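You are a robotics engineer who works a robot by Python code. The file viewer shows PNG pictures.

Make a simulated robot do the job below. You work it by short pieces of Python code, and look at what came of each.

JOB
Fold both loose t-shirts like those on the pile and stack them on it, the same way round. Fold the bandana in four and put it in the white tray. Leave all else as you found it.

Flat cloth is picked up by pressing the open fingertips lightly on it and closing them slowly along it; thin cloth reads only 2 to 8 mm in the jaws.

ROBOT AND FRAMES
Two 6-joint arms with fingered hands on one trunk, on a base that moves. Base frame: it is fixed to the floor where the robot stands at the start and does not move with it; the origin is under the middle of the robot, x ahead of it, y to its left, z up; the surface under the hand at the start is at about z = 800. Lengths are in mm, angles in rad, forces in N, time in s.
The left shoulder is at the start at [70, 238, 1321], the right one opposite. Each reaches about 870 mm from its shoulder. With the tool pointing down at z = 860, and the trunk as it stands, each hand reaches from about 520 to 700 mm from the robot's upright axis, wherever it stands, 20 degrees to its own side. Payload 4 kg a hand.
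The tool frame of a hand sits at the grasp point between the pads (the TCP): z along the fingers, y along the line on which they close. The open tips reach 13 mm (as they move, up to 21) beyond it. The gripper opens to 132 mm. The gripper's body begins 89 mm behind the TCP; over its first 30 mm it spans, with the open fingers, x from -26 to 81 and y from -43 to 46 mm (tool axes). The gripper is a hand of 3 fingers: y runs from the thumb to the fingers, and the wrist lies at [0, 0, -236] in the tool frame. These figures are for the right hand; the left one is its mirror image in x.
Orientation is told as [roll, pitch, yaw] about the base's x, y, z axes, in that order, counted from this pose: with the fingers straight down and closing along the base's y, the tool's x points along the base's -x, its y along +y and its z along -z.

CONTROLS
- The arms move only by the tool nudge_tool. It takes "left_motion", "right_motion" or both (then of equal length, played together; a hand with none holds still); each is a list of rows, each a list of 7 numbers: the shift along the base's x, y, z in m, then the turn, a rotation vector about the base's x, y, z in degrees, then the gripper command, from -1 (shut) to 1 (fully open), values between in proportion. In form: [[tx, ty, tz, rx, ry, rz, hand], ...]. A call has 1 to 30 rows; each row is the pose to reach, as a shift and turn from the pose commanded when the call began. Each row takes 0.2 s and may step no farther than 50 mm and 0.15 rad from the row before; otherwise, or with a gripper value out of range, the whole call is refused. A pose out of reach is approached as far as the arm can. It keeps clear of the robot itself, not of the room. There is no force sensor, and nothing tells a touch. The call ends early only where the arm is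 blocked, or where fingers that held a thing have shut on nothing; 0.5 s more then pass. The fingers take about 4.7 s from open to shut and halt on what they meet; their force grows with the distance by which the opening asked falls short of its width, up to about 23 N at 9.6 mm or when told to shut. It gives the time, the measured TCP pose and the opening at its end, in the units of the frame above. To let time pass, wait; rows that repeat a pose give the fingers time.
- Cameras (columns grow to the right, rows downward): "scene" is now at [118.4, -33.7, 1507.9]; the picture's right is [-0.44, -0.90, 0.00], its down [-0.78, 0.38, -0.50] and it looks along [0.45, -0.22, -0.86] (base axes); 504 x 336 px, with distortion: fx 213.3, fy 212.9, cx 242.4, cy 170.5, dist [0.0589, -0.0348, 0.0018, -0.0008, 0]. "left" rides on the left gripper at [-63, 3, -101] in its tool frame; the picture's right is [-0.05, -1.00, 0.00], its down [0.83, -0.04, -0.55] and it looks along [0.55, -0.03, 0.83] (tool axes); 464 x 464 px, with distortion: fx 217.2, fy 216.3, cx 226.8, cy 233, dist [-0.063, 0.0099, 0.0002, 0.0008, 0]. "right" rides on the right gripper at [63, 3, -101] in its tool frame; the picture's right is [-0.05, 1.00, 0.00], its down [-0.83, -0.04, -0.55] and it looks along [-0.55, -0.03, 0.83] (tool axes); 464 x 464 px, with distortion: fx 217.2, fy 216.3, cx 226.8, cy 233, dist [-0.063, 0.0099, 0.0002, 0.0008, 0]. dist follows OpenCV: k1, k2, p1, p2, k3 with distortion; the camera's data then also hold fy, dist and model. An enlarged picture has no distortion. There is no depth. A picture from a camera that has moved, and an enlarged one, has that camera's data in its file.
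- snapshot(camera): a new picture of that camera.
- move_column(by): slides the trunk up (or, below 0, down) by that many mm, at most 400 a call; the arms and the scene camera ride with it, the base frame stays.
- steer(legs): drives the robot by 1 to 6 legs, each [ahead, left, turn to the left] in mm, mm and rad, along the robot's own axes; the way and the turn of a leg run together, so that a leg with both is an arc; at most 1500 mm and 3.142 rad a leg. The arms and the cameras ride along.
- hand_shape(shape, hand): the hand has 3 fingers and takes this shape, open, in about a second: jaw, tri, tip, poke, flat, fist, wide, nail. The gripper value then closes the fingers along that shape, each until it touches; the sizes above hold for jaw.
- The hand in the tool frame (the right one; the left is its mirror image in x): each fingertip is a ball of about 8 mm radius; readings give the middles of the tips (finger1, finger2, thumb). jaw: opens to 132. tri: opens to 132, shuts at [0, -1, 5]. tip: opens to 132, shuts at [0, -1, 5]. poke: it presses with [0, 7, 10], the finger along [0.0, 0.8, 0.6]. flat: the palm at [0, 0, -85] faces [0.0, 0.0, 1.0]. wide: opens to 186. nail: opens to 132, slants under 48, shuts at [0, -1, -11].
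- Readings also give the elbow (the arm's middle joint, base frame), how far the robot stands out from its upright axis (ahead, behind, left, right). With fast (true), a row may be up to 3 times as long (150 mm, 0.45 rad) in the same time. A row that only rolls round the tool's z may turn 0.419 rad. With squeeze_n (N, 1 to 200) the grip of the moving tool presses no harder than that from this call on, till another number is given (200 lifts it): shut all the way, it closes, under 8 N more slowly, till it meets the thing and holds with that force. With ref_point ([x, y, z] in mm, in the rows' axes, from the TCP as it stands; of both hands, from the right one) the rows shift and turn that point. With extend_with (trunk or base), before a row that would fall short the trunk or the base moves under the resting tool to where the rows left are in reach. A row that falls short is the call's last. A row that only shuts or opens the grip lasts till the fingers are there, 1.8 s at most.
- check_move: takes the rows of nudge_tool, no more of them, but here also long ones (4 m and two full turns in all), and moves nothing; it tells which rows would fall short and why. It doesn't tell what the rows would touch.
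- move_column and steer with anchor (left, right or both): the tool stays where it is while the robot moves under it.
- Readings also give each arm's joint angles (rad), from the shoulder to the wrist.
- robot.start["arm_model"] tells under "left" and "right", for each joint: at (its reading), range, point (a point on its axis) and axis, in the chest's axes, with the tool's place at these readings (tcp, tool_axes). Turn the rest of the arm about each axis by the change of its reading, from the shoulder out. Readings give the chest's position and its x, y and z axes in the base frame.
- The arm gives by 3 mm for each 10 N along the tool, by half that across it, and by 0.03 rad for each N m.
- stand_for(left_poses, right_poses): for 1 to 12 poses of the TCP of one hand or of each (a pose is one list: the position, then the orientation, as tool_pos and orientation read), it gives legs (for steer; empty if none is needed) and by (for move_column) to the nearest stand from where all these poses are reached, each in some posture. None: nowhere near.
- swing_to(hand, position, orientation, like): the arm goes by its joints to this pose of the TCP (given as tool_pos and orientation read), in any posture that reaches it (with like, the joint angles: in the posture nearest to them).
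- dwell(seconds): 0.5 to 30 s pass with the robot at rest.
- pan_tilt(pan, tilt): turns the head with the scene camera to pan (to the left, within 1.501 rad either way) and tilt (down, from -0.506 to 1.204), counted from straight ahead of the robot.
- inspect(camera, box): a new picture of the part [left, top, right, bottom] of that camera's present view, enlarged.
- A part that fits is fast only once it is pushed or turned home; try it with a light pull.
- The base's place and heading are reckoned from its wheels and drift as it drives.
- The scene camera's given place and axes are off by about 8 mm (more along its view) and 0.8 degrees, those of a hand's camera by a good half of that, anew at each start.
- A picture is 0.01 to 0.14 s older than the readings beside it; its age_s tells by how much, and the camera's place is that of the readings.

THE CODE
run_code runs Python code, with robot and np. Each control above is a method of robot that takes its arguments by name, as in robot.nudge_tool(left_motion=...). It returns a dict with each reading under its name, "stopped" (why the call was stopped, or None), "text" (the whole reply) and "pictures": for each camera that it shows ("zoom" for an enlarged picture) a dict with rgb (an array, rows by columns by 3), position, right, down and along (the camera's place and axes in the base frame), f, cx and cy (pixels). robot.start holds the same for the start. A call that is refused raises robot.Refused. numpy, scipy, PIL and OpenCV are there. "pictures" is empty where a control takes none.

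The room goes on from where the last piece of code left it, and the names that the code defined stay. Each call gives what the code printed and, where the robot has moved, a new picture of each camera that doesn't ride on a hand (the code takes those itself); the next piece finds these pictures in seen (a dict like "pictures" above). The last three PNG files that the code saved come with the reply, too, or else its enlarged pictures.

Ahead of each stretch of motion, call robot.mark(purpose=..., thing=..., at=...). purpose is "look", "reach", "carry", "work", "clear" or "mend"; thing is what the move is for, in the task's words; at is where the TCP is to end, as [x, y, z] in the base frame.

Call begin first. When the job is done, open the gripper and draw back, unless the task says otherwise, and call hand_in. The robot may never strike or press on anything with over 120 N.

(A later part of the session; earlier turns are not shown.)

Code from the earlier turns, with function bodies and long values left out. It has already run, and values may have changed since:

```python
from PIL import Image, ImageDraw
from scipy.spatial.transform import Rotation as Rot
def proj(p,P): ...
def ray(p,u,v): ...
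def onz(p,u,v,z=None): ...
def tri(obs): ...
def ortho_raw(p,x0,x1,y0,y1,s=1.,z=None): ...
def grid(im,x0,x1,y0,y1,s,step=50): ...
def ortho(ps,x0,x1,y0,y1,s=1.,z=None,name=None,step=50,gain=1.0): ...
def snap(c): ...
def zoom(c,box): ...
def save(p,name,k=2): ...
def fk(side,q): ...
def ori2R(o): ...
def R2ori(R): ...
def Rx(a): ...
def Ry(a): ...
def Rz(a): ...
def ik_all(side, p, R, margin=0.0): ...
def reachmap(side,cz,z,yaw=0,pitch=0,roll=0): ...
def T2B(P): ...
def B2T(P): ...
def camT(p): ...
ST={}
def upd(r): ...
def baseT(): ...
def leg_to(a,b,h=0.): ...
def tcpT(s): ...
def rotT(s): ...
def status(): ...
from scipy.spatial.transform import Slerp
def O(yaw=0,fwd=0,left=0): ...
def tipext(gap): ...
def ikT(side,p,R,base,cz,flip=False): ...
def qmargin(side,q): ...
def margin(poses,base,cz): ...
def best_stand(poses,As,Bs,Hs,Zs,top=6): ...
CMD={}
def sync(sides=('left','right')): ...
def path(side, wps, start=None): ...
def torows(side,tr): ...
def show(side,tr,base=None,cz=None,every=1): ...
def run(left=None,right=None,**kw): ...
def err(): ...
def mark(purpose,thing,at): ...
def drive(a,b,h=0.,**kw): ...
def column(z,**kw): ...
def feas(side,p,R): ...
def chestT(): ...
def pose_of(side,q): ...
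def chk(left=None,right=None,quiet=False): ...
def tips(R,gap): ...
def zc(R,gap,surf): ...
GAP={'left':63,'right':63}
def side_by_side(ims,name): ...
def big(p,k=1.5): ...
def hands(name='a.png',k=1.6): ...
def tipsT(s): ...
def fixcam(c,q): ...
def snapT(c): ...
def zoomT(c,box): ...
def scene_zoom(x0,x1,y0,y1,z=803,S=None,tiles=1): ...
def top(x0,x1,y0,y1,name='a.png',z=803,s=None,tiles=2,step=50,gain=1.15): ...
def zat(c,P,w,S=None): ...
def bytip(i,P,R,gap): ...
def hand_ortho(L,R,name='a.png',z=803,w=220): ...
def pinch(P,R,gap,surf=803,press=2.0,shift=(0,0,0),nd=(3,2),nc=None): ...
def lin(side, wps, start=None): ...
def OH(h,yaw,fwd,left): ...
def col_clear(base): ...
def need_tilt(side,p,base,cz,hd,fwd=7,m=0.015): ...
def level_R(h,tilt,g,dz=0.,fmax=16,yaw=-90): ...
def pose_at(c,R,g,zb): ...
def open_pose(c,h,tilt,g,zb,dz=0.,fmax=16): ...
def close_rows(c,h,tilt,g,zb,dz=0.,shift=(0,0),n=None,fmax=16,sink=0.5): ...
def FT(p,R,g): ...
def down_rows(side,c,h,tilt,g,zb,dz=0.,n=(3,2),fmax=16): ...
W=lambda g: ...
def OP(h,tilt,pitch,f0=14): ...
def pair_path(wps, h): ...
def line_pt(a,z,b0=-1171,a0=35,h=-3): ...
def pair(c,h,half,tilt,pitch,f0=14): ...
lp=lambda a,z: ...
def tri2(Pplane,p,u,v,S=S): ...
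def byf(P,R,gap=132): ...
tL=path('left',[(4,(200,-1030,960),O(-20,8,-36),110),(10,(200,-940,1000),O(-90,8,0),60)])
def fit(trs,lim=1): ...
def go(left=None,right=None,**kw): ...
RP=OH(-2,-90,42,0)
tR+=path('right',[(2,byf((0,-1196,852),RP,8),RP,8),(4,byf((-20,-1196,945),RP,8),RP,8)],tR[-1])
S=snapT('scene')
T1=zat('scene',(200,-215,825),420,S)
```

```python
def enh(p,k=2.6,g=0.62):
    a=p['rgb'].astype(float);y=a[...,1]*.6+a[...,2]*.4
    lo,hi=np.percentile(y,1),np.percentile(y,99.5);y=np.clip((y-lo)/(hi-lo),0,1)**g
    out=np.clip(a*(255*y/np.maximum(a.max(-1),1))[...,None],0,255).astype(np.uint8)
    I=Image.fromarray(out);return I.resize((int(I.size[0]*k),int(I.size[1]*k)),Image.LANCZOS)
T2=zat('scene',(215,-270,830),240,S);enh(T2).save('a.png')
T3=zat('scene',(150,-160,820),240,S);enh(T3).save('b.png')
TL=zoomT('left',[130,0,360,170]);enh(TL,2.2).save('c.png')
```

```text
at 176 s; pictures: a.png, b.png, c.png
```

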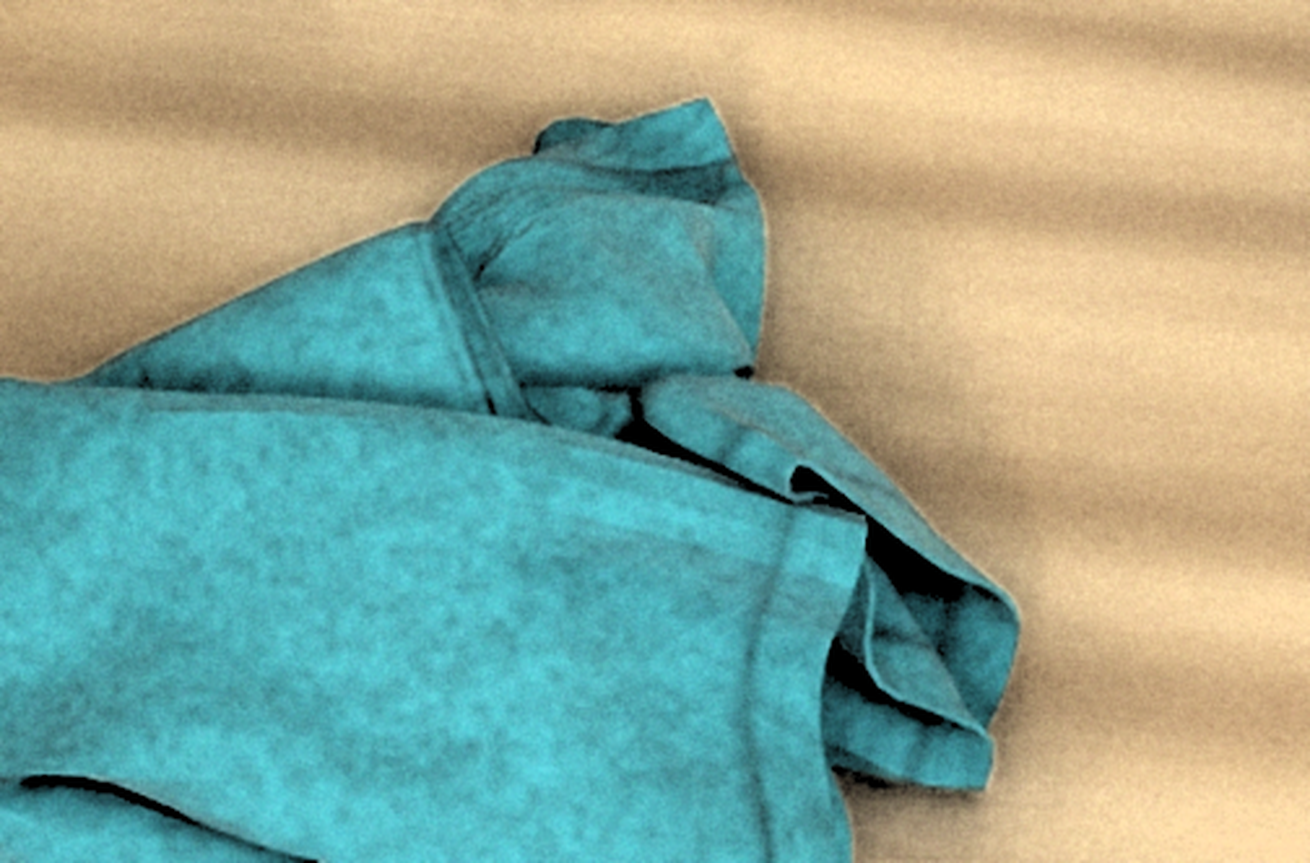

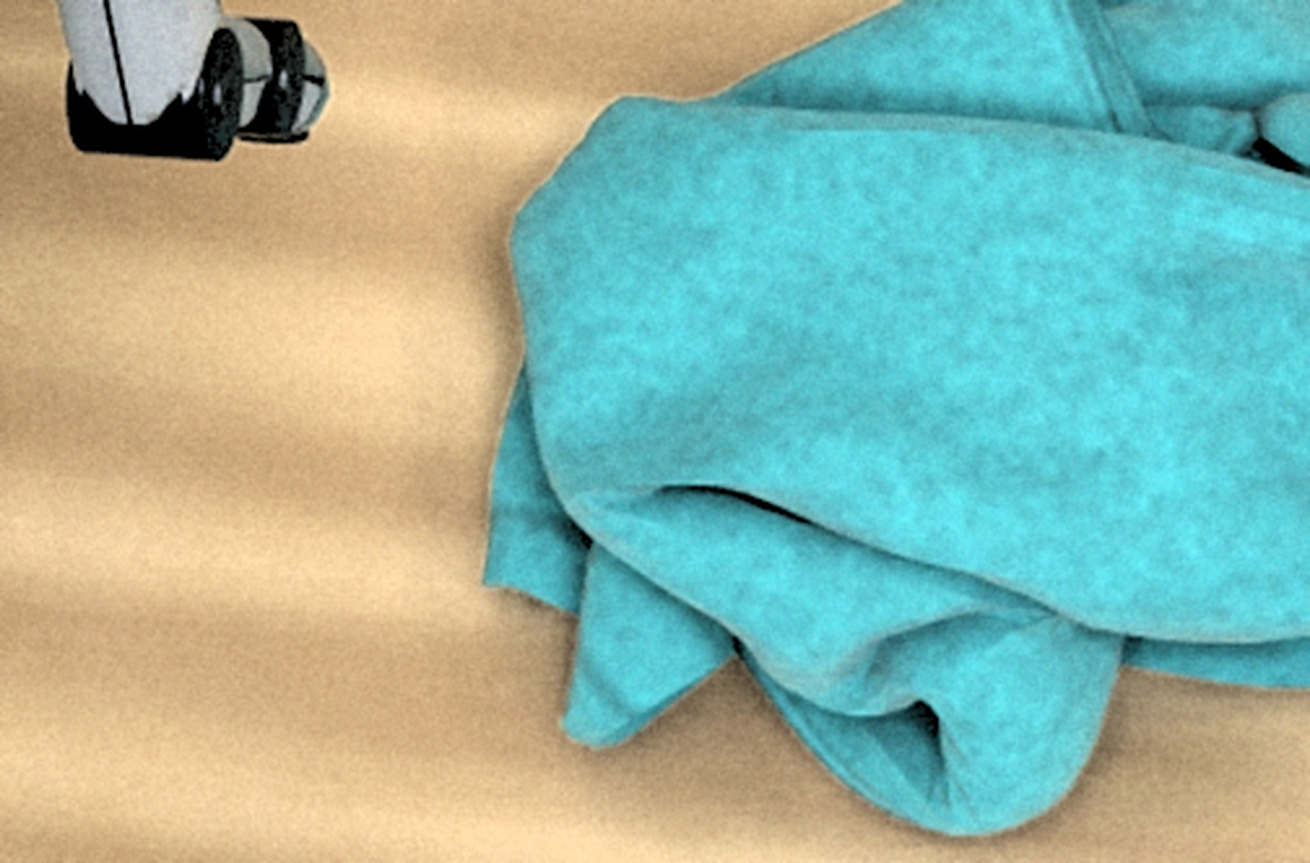

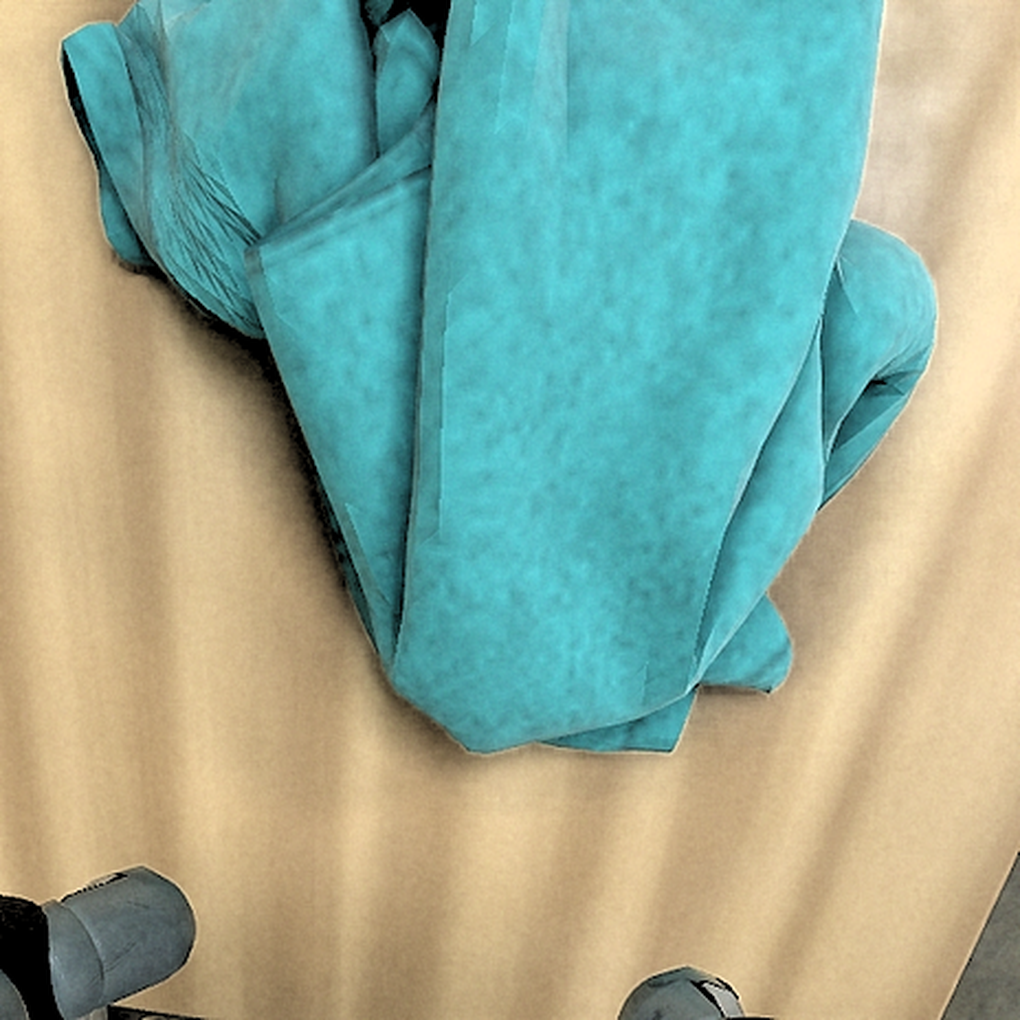

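```python
for z in (830,845,860): print(z,onz(T2,865/2.6,517/2.6,z).round())
mark('reach','teal t-shirt, hem corner',(205,-270,915))
RA=O(-90,8,-20)
tL=path('left',[(6,(205,-268,915),RA,36)])
tR=path('right',[(7,(170,-500,960),O(-90,12,35),36)])
show('left',tL,every=0);show('right',tR,every=0);go(tL,tR)
L4,R4=snapT('left'),snapT('right');side_by_side([enh(L4,1.6),enh(R4,1.6)],'b.png')
ZA=zat('left',(215,-290,845),170,L4);ZB=zat('right',(215,-300,830),200,R4)
side_by_side([enh(ZA,1.6),enh(ZB,1.6)],'a.png')
```

```text
830 [ 201. -312.  830.]
845 [ 195. -313.  845.]
860 [ 188. -314.  860.]
left min margin 0.041 at 5 of 6
right min margin 0.180 at 0 of 7
at 178 s; pictures: scene, b.png, a.png
```

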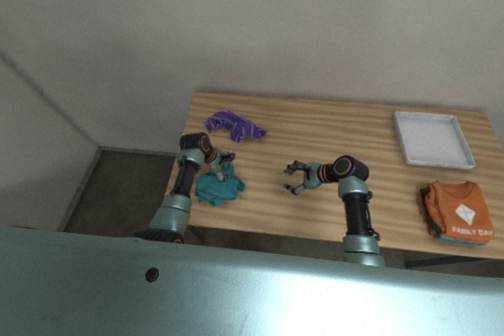

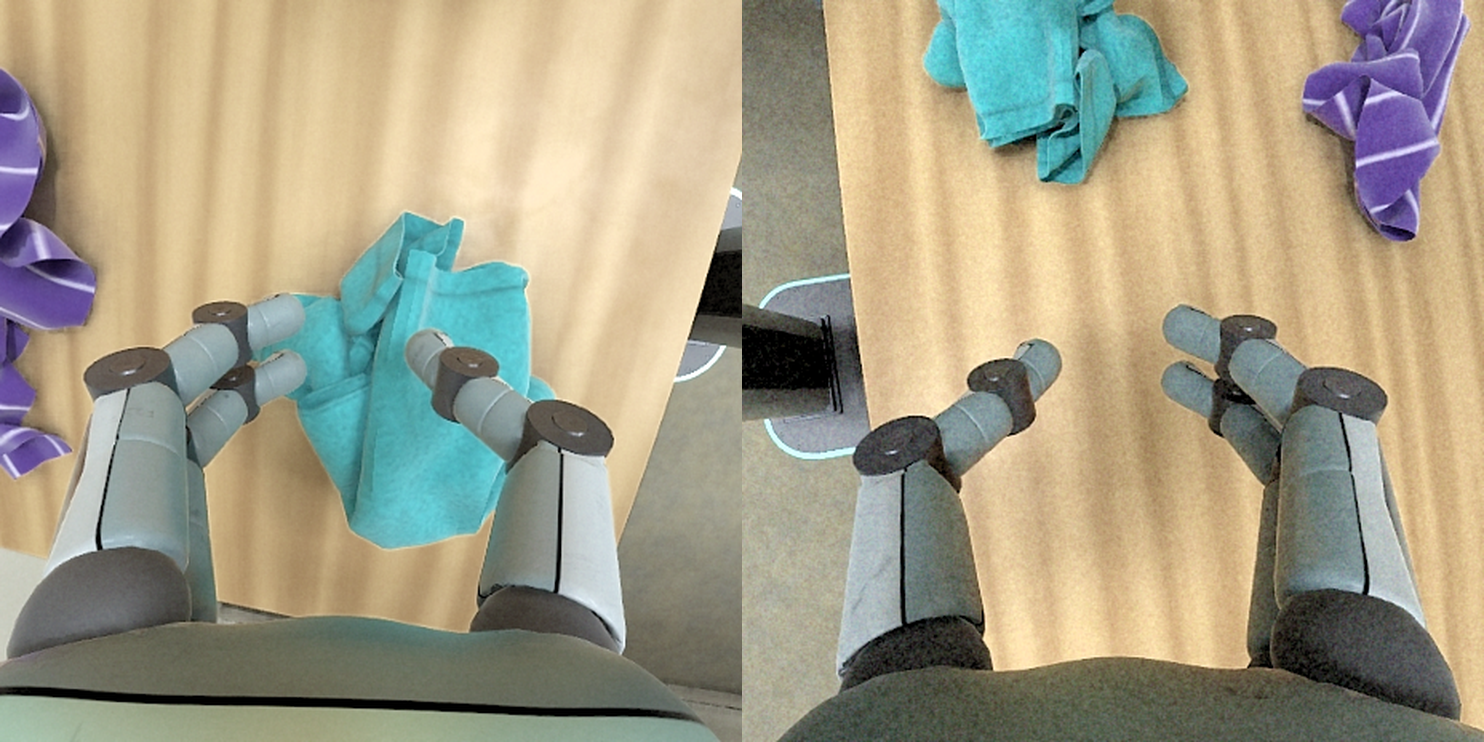

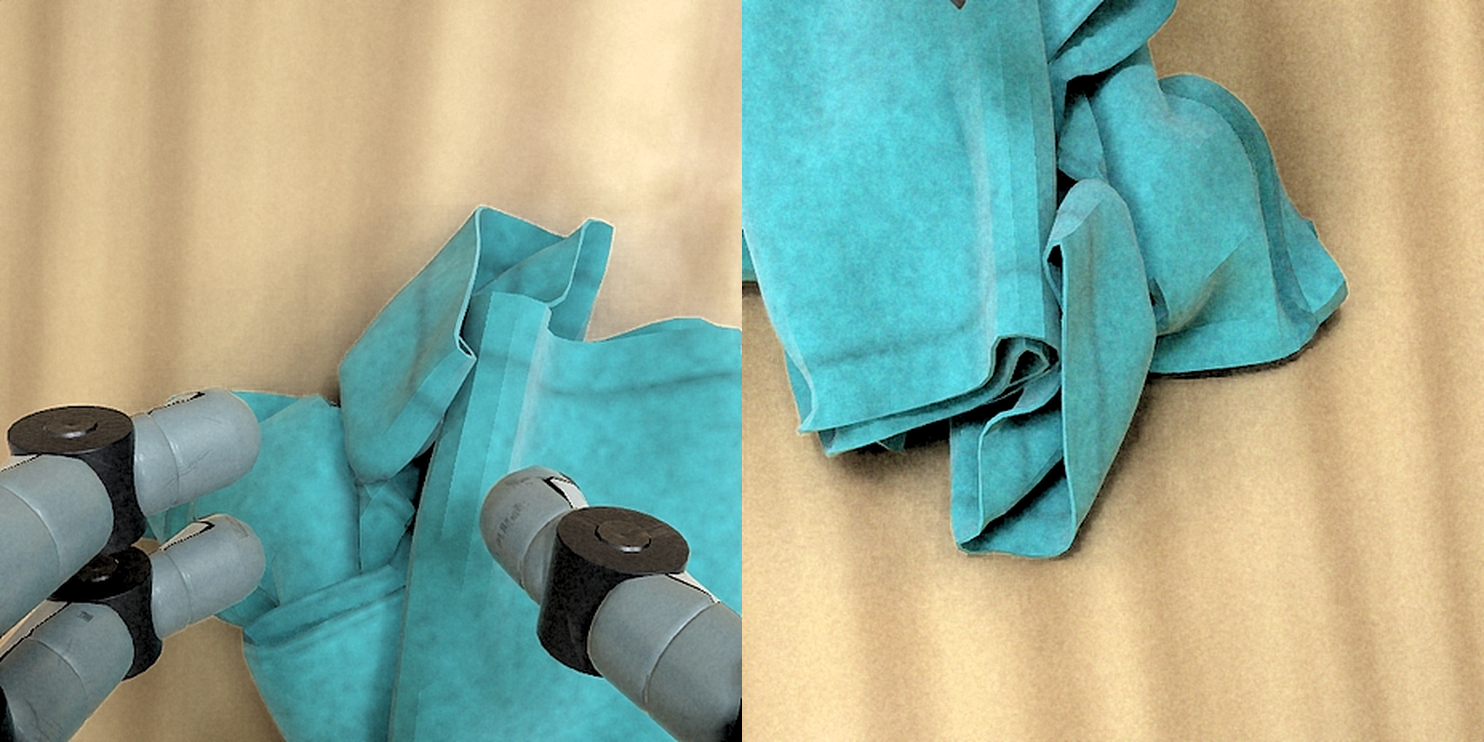

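```python
ZC=zat('right',(160,-305,825),130,R4);enh(ZC,2.2,0.55).save('a.png')
ZD=zat('left',(160,-300,830),150,L4);enh(ZD,2.2,0.9).save('b.png')
for n,a,b_ in [('A top',(492,294),(1045,340)),('near corner',(700,320),(805,430)),('cuff1',(482,207),(1062,555)),('cuff2',(600,222),(962,550)),('cuffseam',(470,355),(1055,250))]:
    X,e=tri([(ZA,a[0]/1.6,a[1]/1.6),(ZB,(b_[0]-742)/1.6,b_[1]/1.6)]);print(n,X.round(),np.round(e,1))
```

```text
A top [ 190. -312.  851.] [3.3 2.9]
near corner [ 130. -313.  821.] [15.8 14.7]
cuff1 [ 195. -340.  800.] [0.1 0. ]
cuff2 [ 163. -338.  804.] [0.9 0.8]
cuffseam [ 194. -298.  862.] [5.3 4.6]
at 178 s; pictures: a.png, b.png
```

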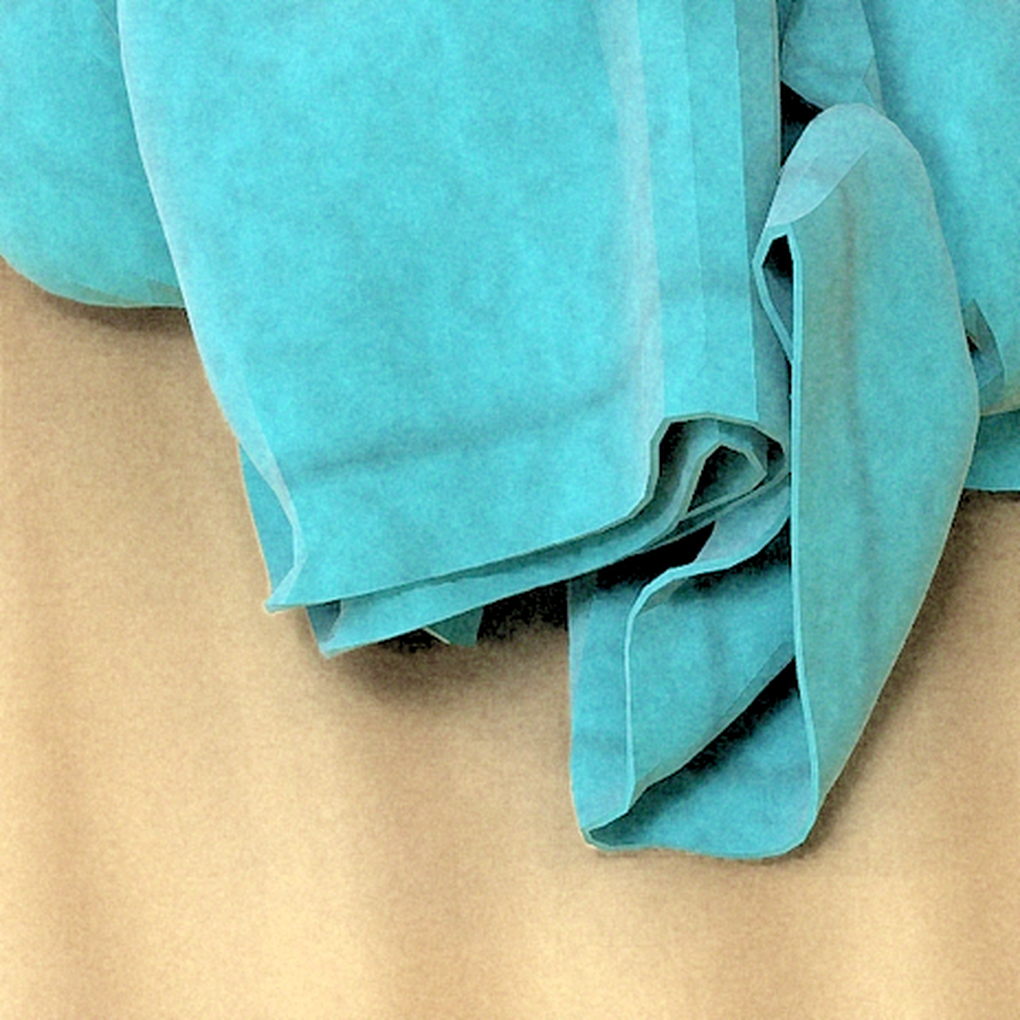

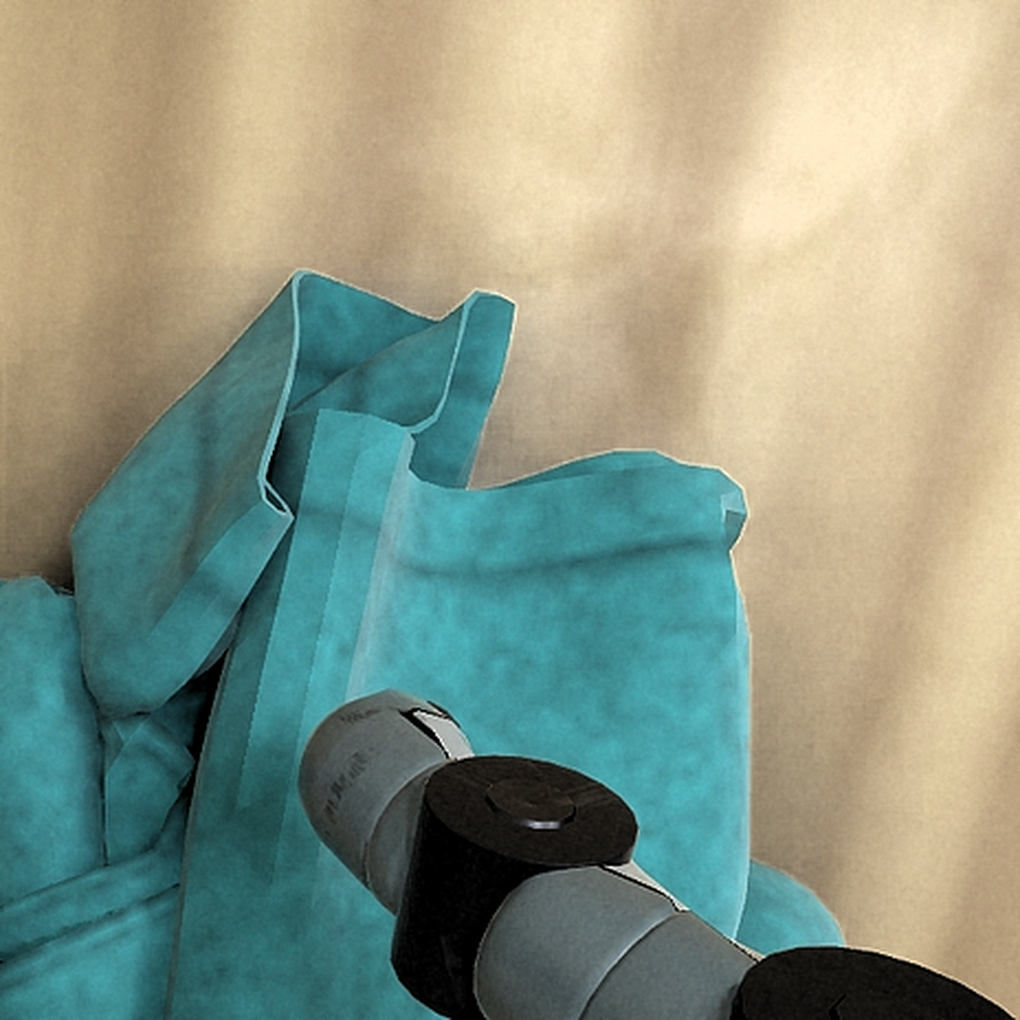

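```python
from scipy.ndimage import uniform_filter, gaussian_filter
def gray(p): return p['rgb'].astype(np.float32)@np.array([.2,.5,.3],np.float32)
def sweep(ps,x0,x1,y0,y1,zs,s=2.,win=14):
    best=None;sc=[]
    for z in zs:
        ims=[]
        for p in ps:
            im,m=ortho_raw(dict(p,rgb=gray(p)),x0,x1,y0,y1,s,z);im=np.log(np.maximum(im,1));im=gaussian_filter(im,0.7*s)-gaussian_filter(im,4*s);ims.append(im*m)
        w=int(win*s);c=0
        for i in range(len(ims)):
            for j in range(i):
                a,b_=ims[i],ims[j];c=c+uniform_filter(a*b_,w)/np.sqrt(uniform_filter(a*a,w)*uniform_filter(b_*b_,w)+1e-12)
        sc.append(c/(len(ims)*(len(ims)-1)/2))
    sc=np.array(sc);return np.array(zs)[sc.argmax(0)],sc.max(0)
def hprint(ps,x0,x1,y0,y1,zs,step=10,**kw):
    H,C=sweep(ps,x0,x1,y0,y1,zs,**kw);s=kw.get('s',2.)
    print('    '+' '.join('%5d'%y for y in range(y1-step,y0,-step)))
    for x in range(x1-step,x0,-step):
        print('%4d'%x+' '.join(('%5d'%H[int((x1-x)*s),int((y1-y)*s)] if C[int((x1-x)*s),int((y1-y)*s)]>0.55 else '    .') for y in range(y1-step,y0,-step)))
hprint([ZD,ZC],110,220,-330,-250,np.arange(800,872,1.5))
side_by_side([ortho(ZD,100,230,-350,-240,5,z=836,step=10,gain=1.2),ortho(ZC,100,230,-350,-240,5,z=836,step=10,gain=2)],'a.png')
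```

```text
-260  -270  -280  -290  -300  -310  -320
 210    .     .   851     .     .     .     .
 200    .     .     .     .     .   837     .
 190  800   864     .     .     .     .     .
 180  803     .     .     .   869   800     .
 170    .     .     .     .     .     .     .
 160    .   864   866   828     .     .     .
 150    .     .   864   830   830   845   801
 140    .     .     .   831   831   843   806
 130    .     .     .   803   806     .   807
 120  843   840     .     .   842     .   813
at 178 s; pictures: a.png
```

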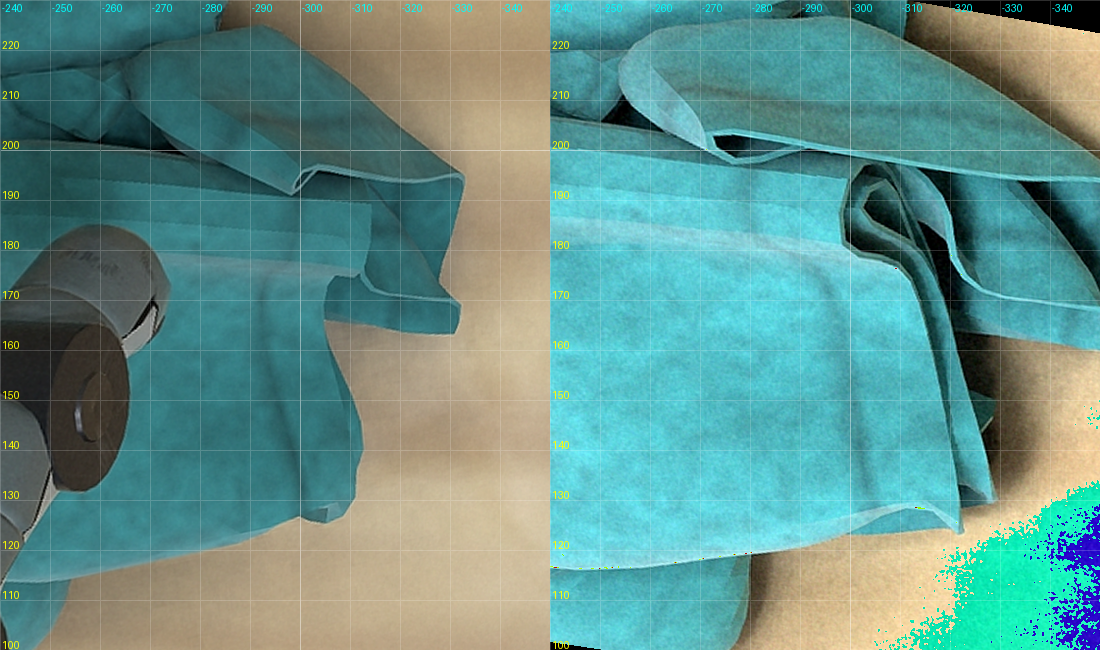

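```python
def ortho(ps,x0,x1,y0,y1,s=1.,z=None,name=None,step=50,gain=1.0):
    if isinstance(ps,dict): ps=[ps]
    out=None
    for p in ps:
        im,m=ortho_raw(p,x0,x1,y0,y1,s,z)
        if out is None: out=np.zeros_like(im)
        out[m]=im[m]
    out=np.clip(out*float(gain),0,255).astype(np.uint8)
    I=grid(out,x0,x1,y0,y1,s,step) if step else Image.fromarray(out)
    if name:I.save(name)
    return I
RA=O(-90,17,-18)
p=pose_at((169,-268),RA,28,823);print(FT(p,RA,28))
tL=lin('left',[(3,p+[0,0,35],RA,28),(3,p,RA,28),(6,p+[0,0,2],RA,0),(1,None,None,0)])
show('left',tL,every=0);go(tL);err()
L4,R4=snapT('left'),snapT('right');side_by_side([enh(L4,1.6),enh(R4,1.6)],'b.png')
if ST['left_finger_gap']>1:
    mark('work','teal t-shirt, shake out',(230,-330,1230))
    tL=path('left',[(4,(180,-270,950),O(-90,22,-22),0),(4,(210,-290,1090),O(-90,40,-30),0),(4,(240,-310,1230),O(-90,55,-38),0)])
    show('left',tL,every=2);print(chk(tL))
```

```text
[[191.0, -260.0, 839.0], [191.0, -283.0, 846.0], [147.0, -276.0, 831.0]]
left min margin -0.006 at 2 of 13
  left meas-cmd [ 0.2 -1.4  0.7] tips [[-11.5, 1.9, 1.0], [12.2, 8.6, 4.0], [0.8, -2.6, -1.3]] gap 6.5
  right meas-cmd [-0.2 -1.1 -0.4] tips [[11.9, 25.7, 5.3], [-11.8, 26.9, 5.1], [-0.1, -27.1, 5.1]] gap 36.0
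l 0 [ 170. -271.  867.] step 24 0.03 gap 0 m 0.01 [-0.02, -0.16, 0.0, 1.38, 0.19, -1.04, -0.04]
l 2 [ 176. -270.  920.] step 28 0.03 gap 0 m 0.00 [-0.07, -0.17, 0.0, 1.58, 0.2, -1.16, -0.02]
l 4 [ 186. -272.  982.] step 33 0.09 gap 0 m -0.02 [-0.12, -0.19, 0.0, 1.79, 0.22, -1.21, 0.01]
l 6 [ 202. -284. 1054.] step 38 0.09 gap 0 m -0.11 [-0.16, -0.28, 0.0, 1.97, 0.21, -1.2, 0.02]
l 8 [ 218. -295. 1125.] step 36 0.07 gap 0 m -0.23 [-0.17, -0.4, 0.0, 2.11, 0.17, -1.19, 0.0]
l 10 [ 232. -305. 1195.] step 36 0.07 gap 0 m -0.41 [-0.16, -0.58, 0.0, 2.21, 0.1, -1.19, -0.05]
l 11 [ 240. -310. 1230.] step 36 0.07 gap 0 m -0.53 [-0.15, -0.7, 0.0, 2.24, 0.06, -1.17, -0.1]
left min margin -0.529 at 11 of 12
left hand would fall short: row 5, 6, 7, 8, 9, 10, 11, 12 (row 5: the arm would meet the robot's body; short by 35.0 mm and 0.087 rad; the last pose is in reach with the trunk moved by -700.0 mm; with extend_with the robot looks for a place from which the rows are in reach)
False
at 181 s; pictures: scene, b.png
```

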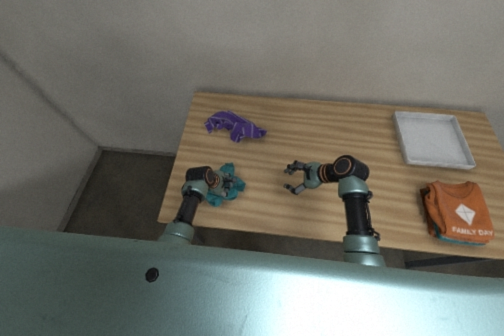

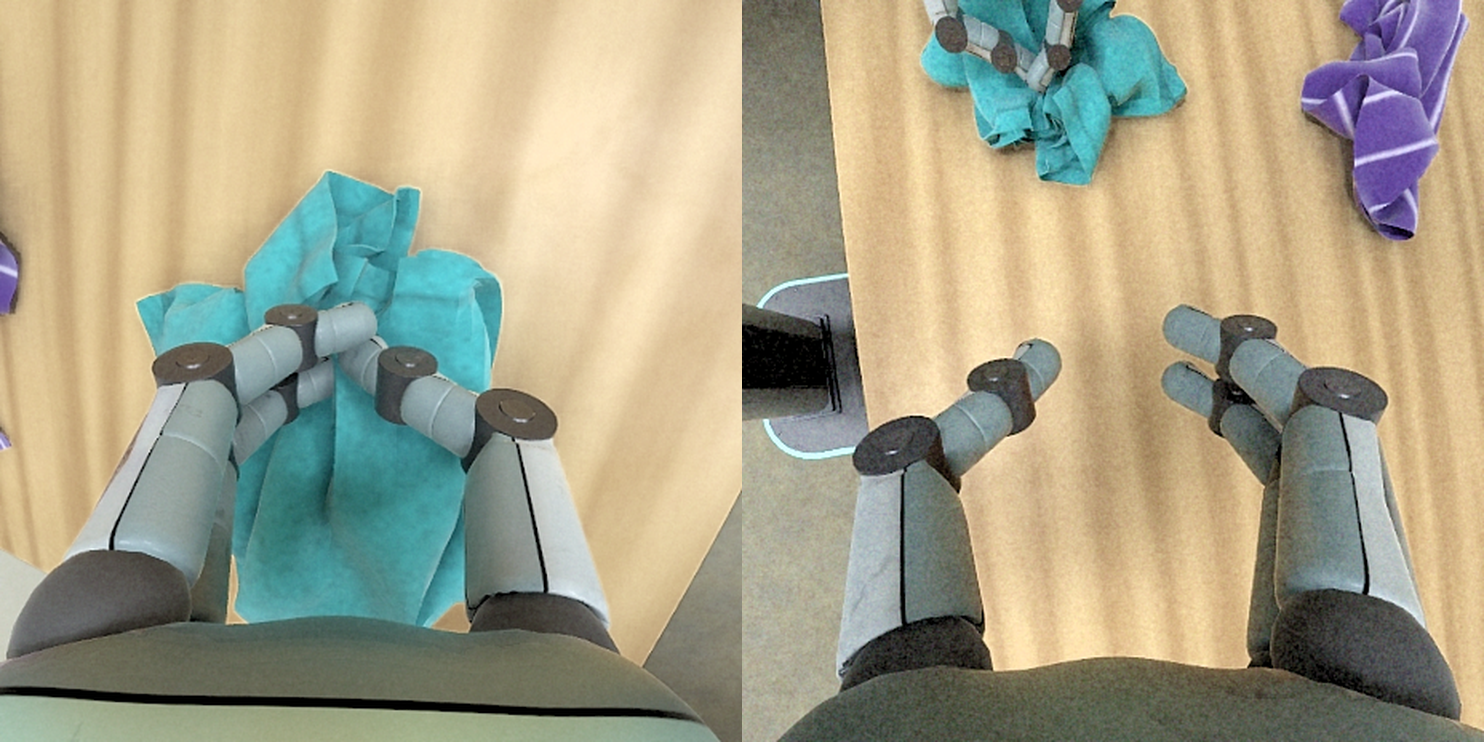

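```python
tL=path('left',[(4,(180,-265,950),O(-90,20,-25),0),(5,(215,-275,1110),O(-90,25,-45),0),(5,(265,-300,1270),O(-90,28,-62),0)])
show('left',tL,every=3)
go(tL);err();r=upd(robot.pan_tilt(pan=0.05,tilt=0.85))
L4,R4=snapT('left'),snapT('right');side_by_side([enh(L4,1.6),enh(R4,1.6)],'b.png')
S=snapT('scene');Z=zat('scene',(265,-300,1050),640,S);enh(Z).save('a.png')
```

```text
l 0 [ 170. -269.  868.] step 25 0.03 gap 0 m 0.02 [-0.02, -0.15, 0.0, 1.38, 0.21, -1.05, -0.05]
l 3 [ 180. -265.  950.] step 29 0.03 gap 0 m 0.05 [-0.06, -0.12, 0.0, 1.66, 0.31, -1.25, 0.01]
l 6 [ 199. -269. 1045.] step 34 0.07 gap 0 m 0.15 [-0.02, -0.02, 0.0, 1.84, 0.58, -1.37, 0.15]
l 9 [ 224. -278. 1142.] step 33 0.06 gap 0 m 0.23 [0.07, 0.06, 0.0, 1.95, 0.8, -1.42, 0.35]
l 12 [ 254. -294. 1238.] step 34 0.06 gap 0 m 0.25 [0.23, 0.08, 0.0, 1.97, 0.94, -1.44, 0.55]
l 13 [ 265. -300. 1270.] step 34 0.06 gap 0 m 0.24 [0.29, 0.07, 0.0, 1.96, 0.97, -1.44, 0.61]
left min margin 0.022 at 0 of 14
  left meas-cmd [ 0.4 -1.2  0.4] tips [[-12.7, -0.3, 1.6], [12.1, 8.3, 5.1], [-0.1, -1.8, 0.5]] gap 2.5
  right meas-cmd [ 0.2 -1.  -0.6] tips [[11.9, 25.7, 5.3], [-11.8, 26.9, 5.1], [-0.1, -27.1, 5.1]] gap 36.0
at 186 s; pictures: scene, b.png, a.png
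```

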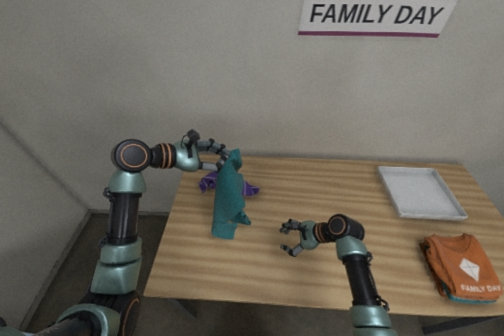

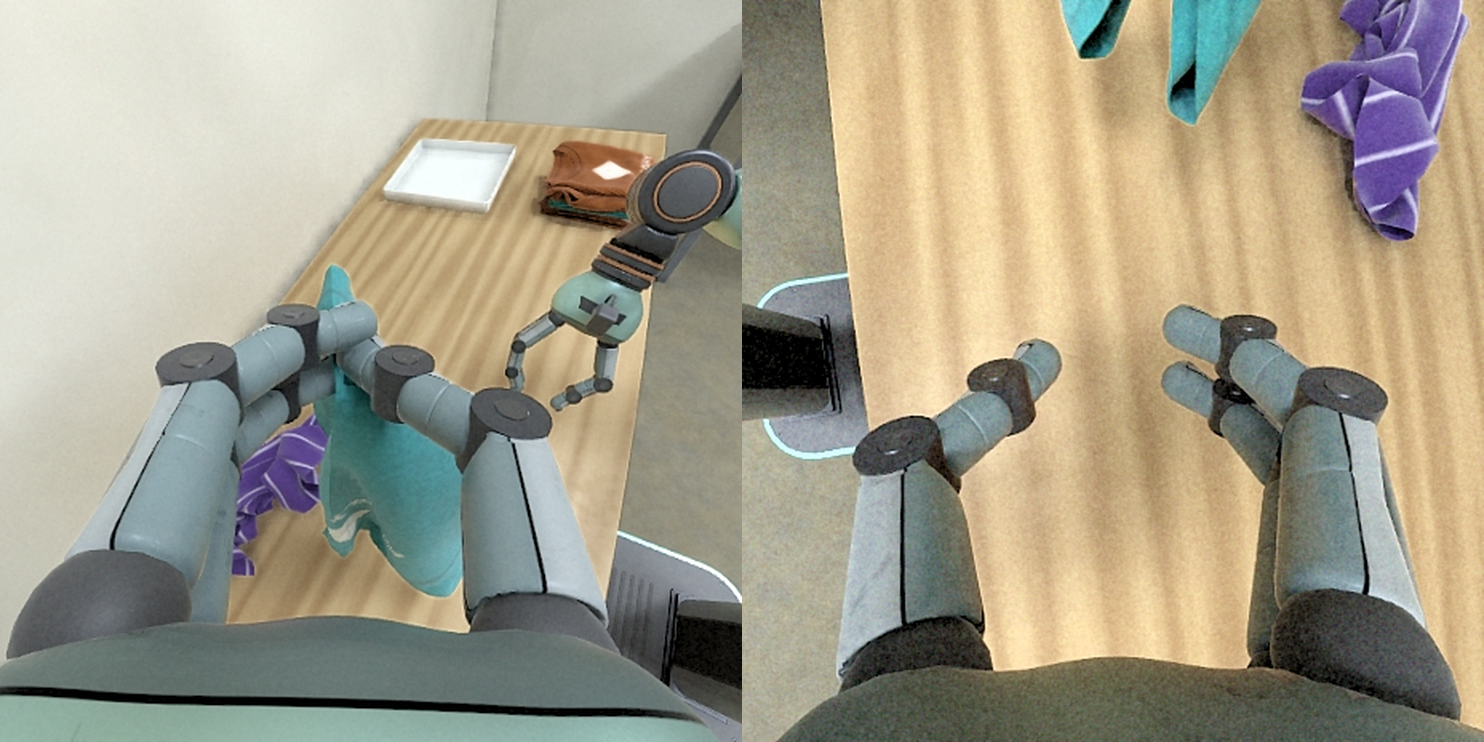

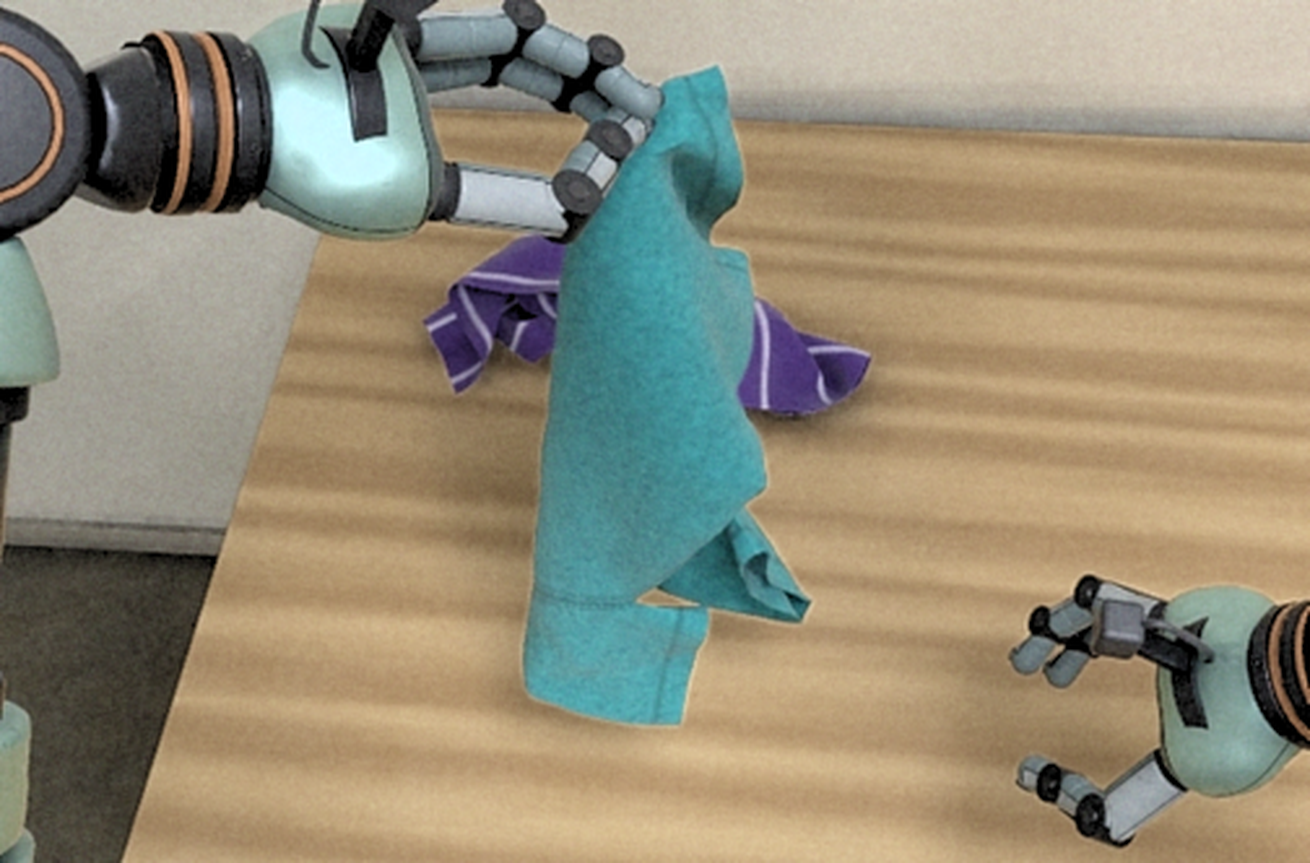

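```python
mark('reach','teal t-shirt, hem corner',(270,-470,1150))
tR=path('right',[(7,(265,-480,1150),O(-90,10,80),50)])
show('right',tR,every=3);go(right=tR)
R4=snapT('right');S=snapT('scene')
enh(R4,2.2).save('b.png')
Z=zat('scene',(265,-330,1150),380,S);enh(Z).save('a.png')
```

```text
r 0 [ 184. -497.  987.] step 30 0.11 gap 38 m 0.29 [0.06, 0.12, 0.0, 1.56, 0.83, -1.4, 0.03]
r 3 [ 224. -489. 1069.] step 30 0.11 gap 44 m 0.38 [0.21, 0.21, 0.0, 1.42, 1.26, -1.44, 0.04]
r 6 [ 265. -480. 1150.] step 30 0.11 gap 50 m 0.39 [0.37, 0.22, 0.0, 1.23, 1.6, -1.48, 0.02]
right min margin 0.287 at 0 of 7
at 189 s; pictures: scene, b.png, a.png
```

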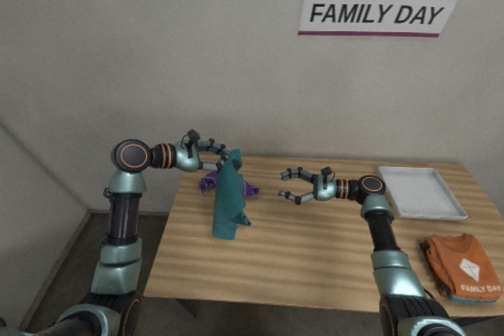

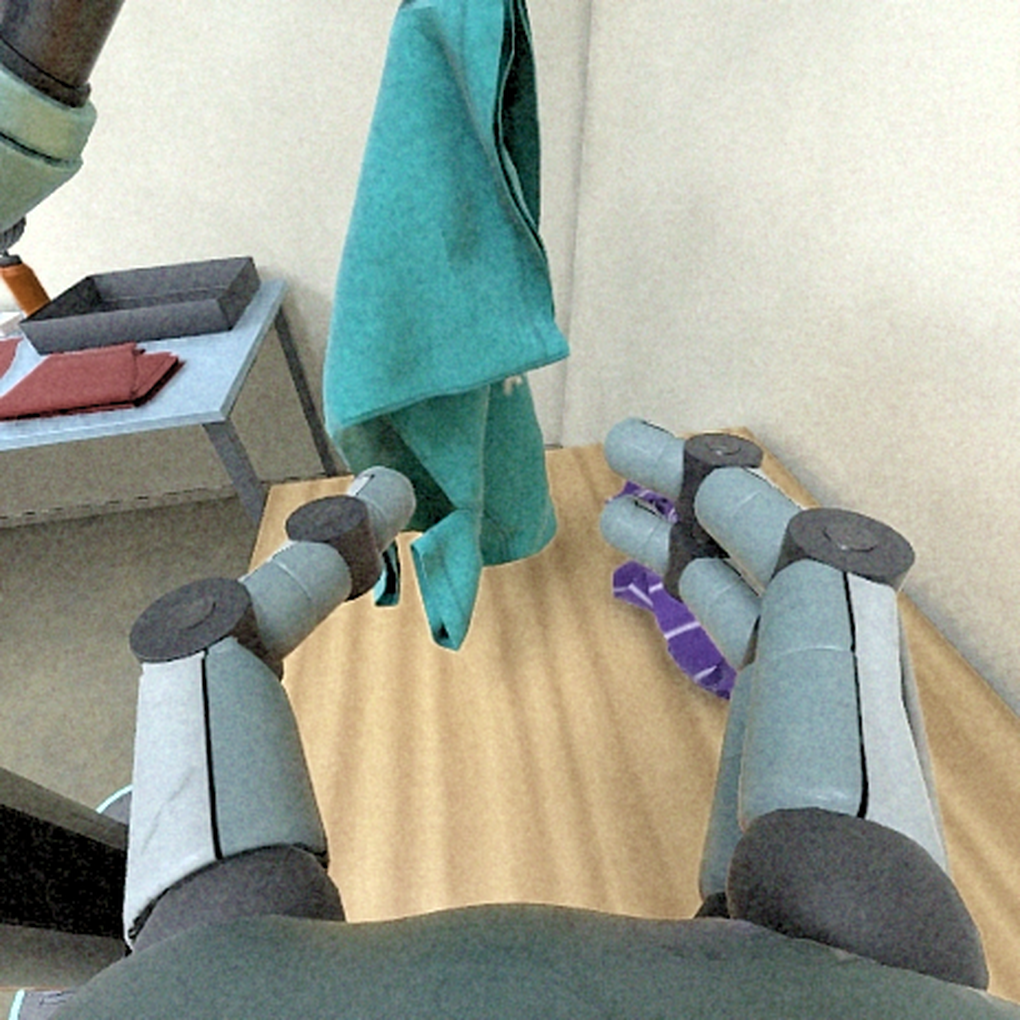

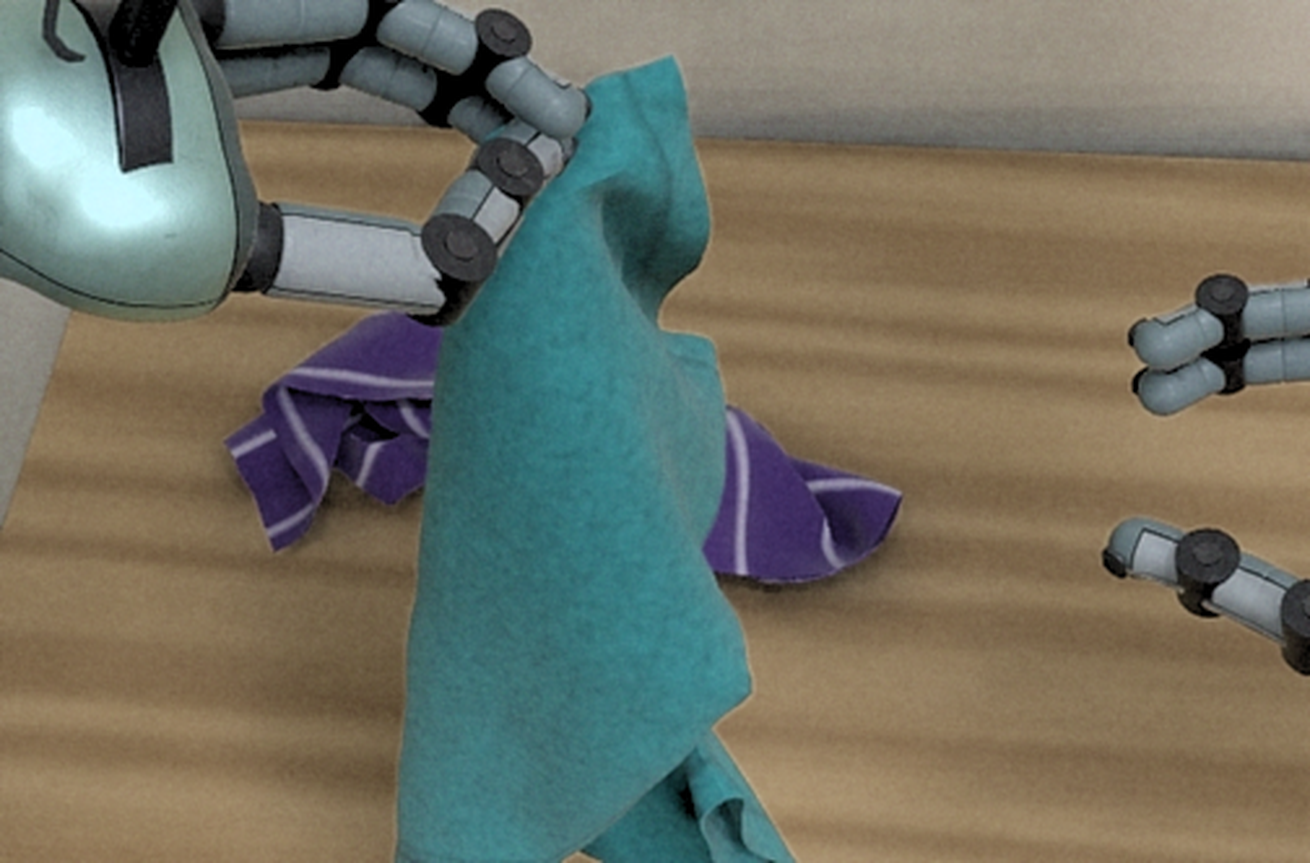

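```python
for uv in ((715,340),(750,690)):
    for uv2 in ((568,355),(330,430)):
        X,e=tri([(Z,uv[0]/2.6,uv[1]/2.6),(R4,uv2[0]/2.2,uv2[1]/2.2)]);print(uv,uv2,X.round(),np.round(e,1))
ZR=zoomT('right',[140,0,320,200]);enh(ZR,2.2,0.5).save('a.png')
ZL=zoomT('left',[170,150,330,390]);enh(ZL,2.2,0.9).save('b.png')
```

```text
(715, 340) (568, 355) [ 323. -345. 1121.] [0.7 0.6]
(715, 340) (330, 430) [ 241. -372. 1153.] [66.7 55.7]
(750, 690) (568, 355) [ 271. -362. 1102.] [67.8 51.1]
(750, 690) (330, 430) [ 203. -362. 1105.] [3.1 2.2]
at 189 s; pictures: a.png, b.png
```

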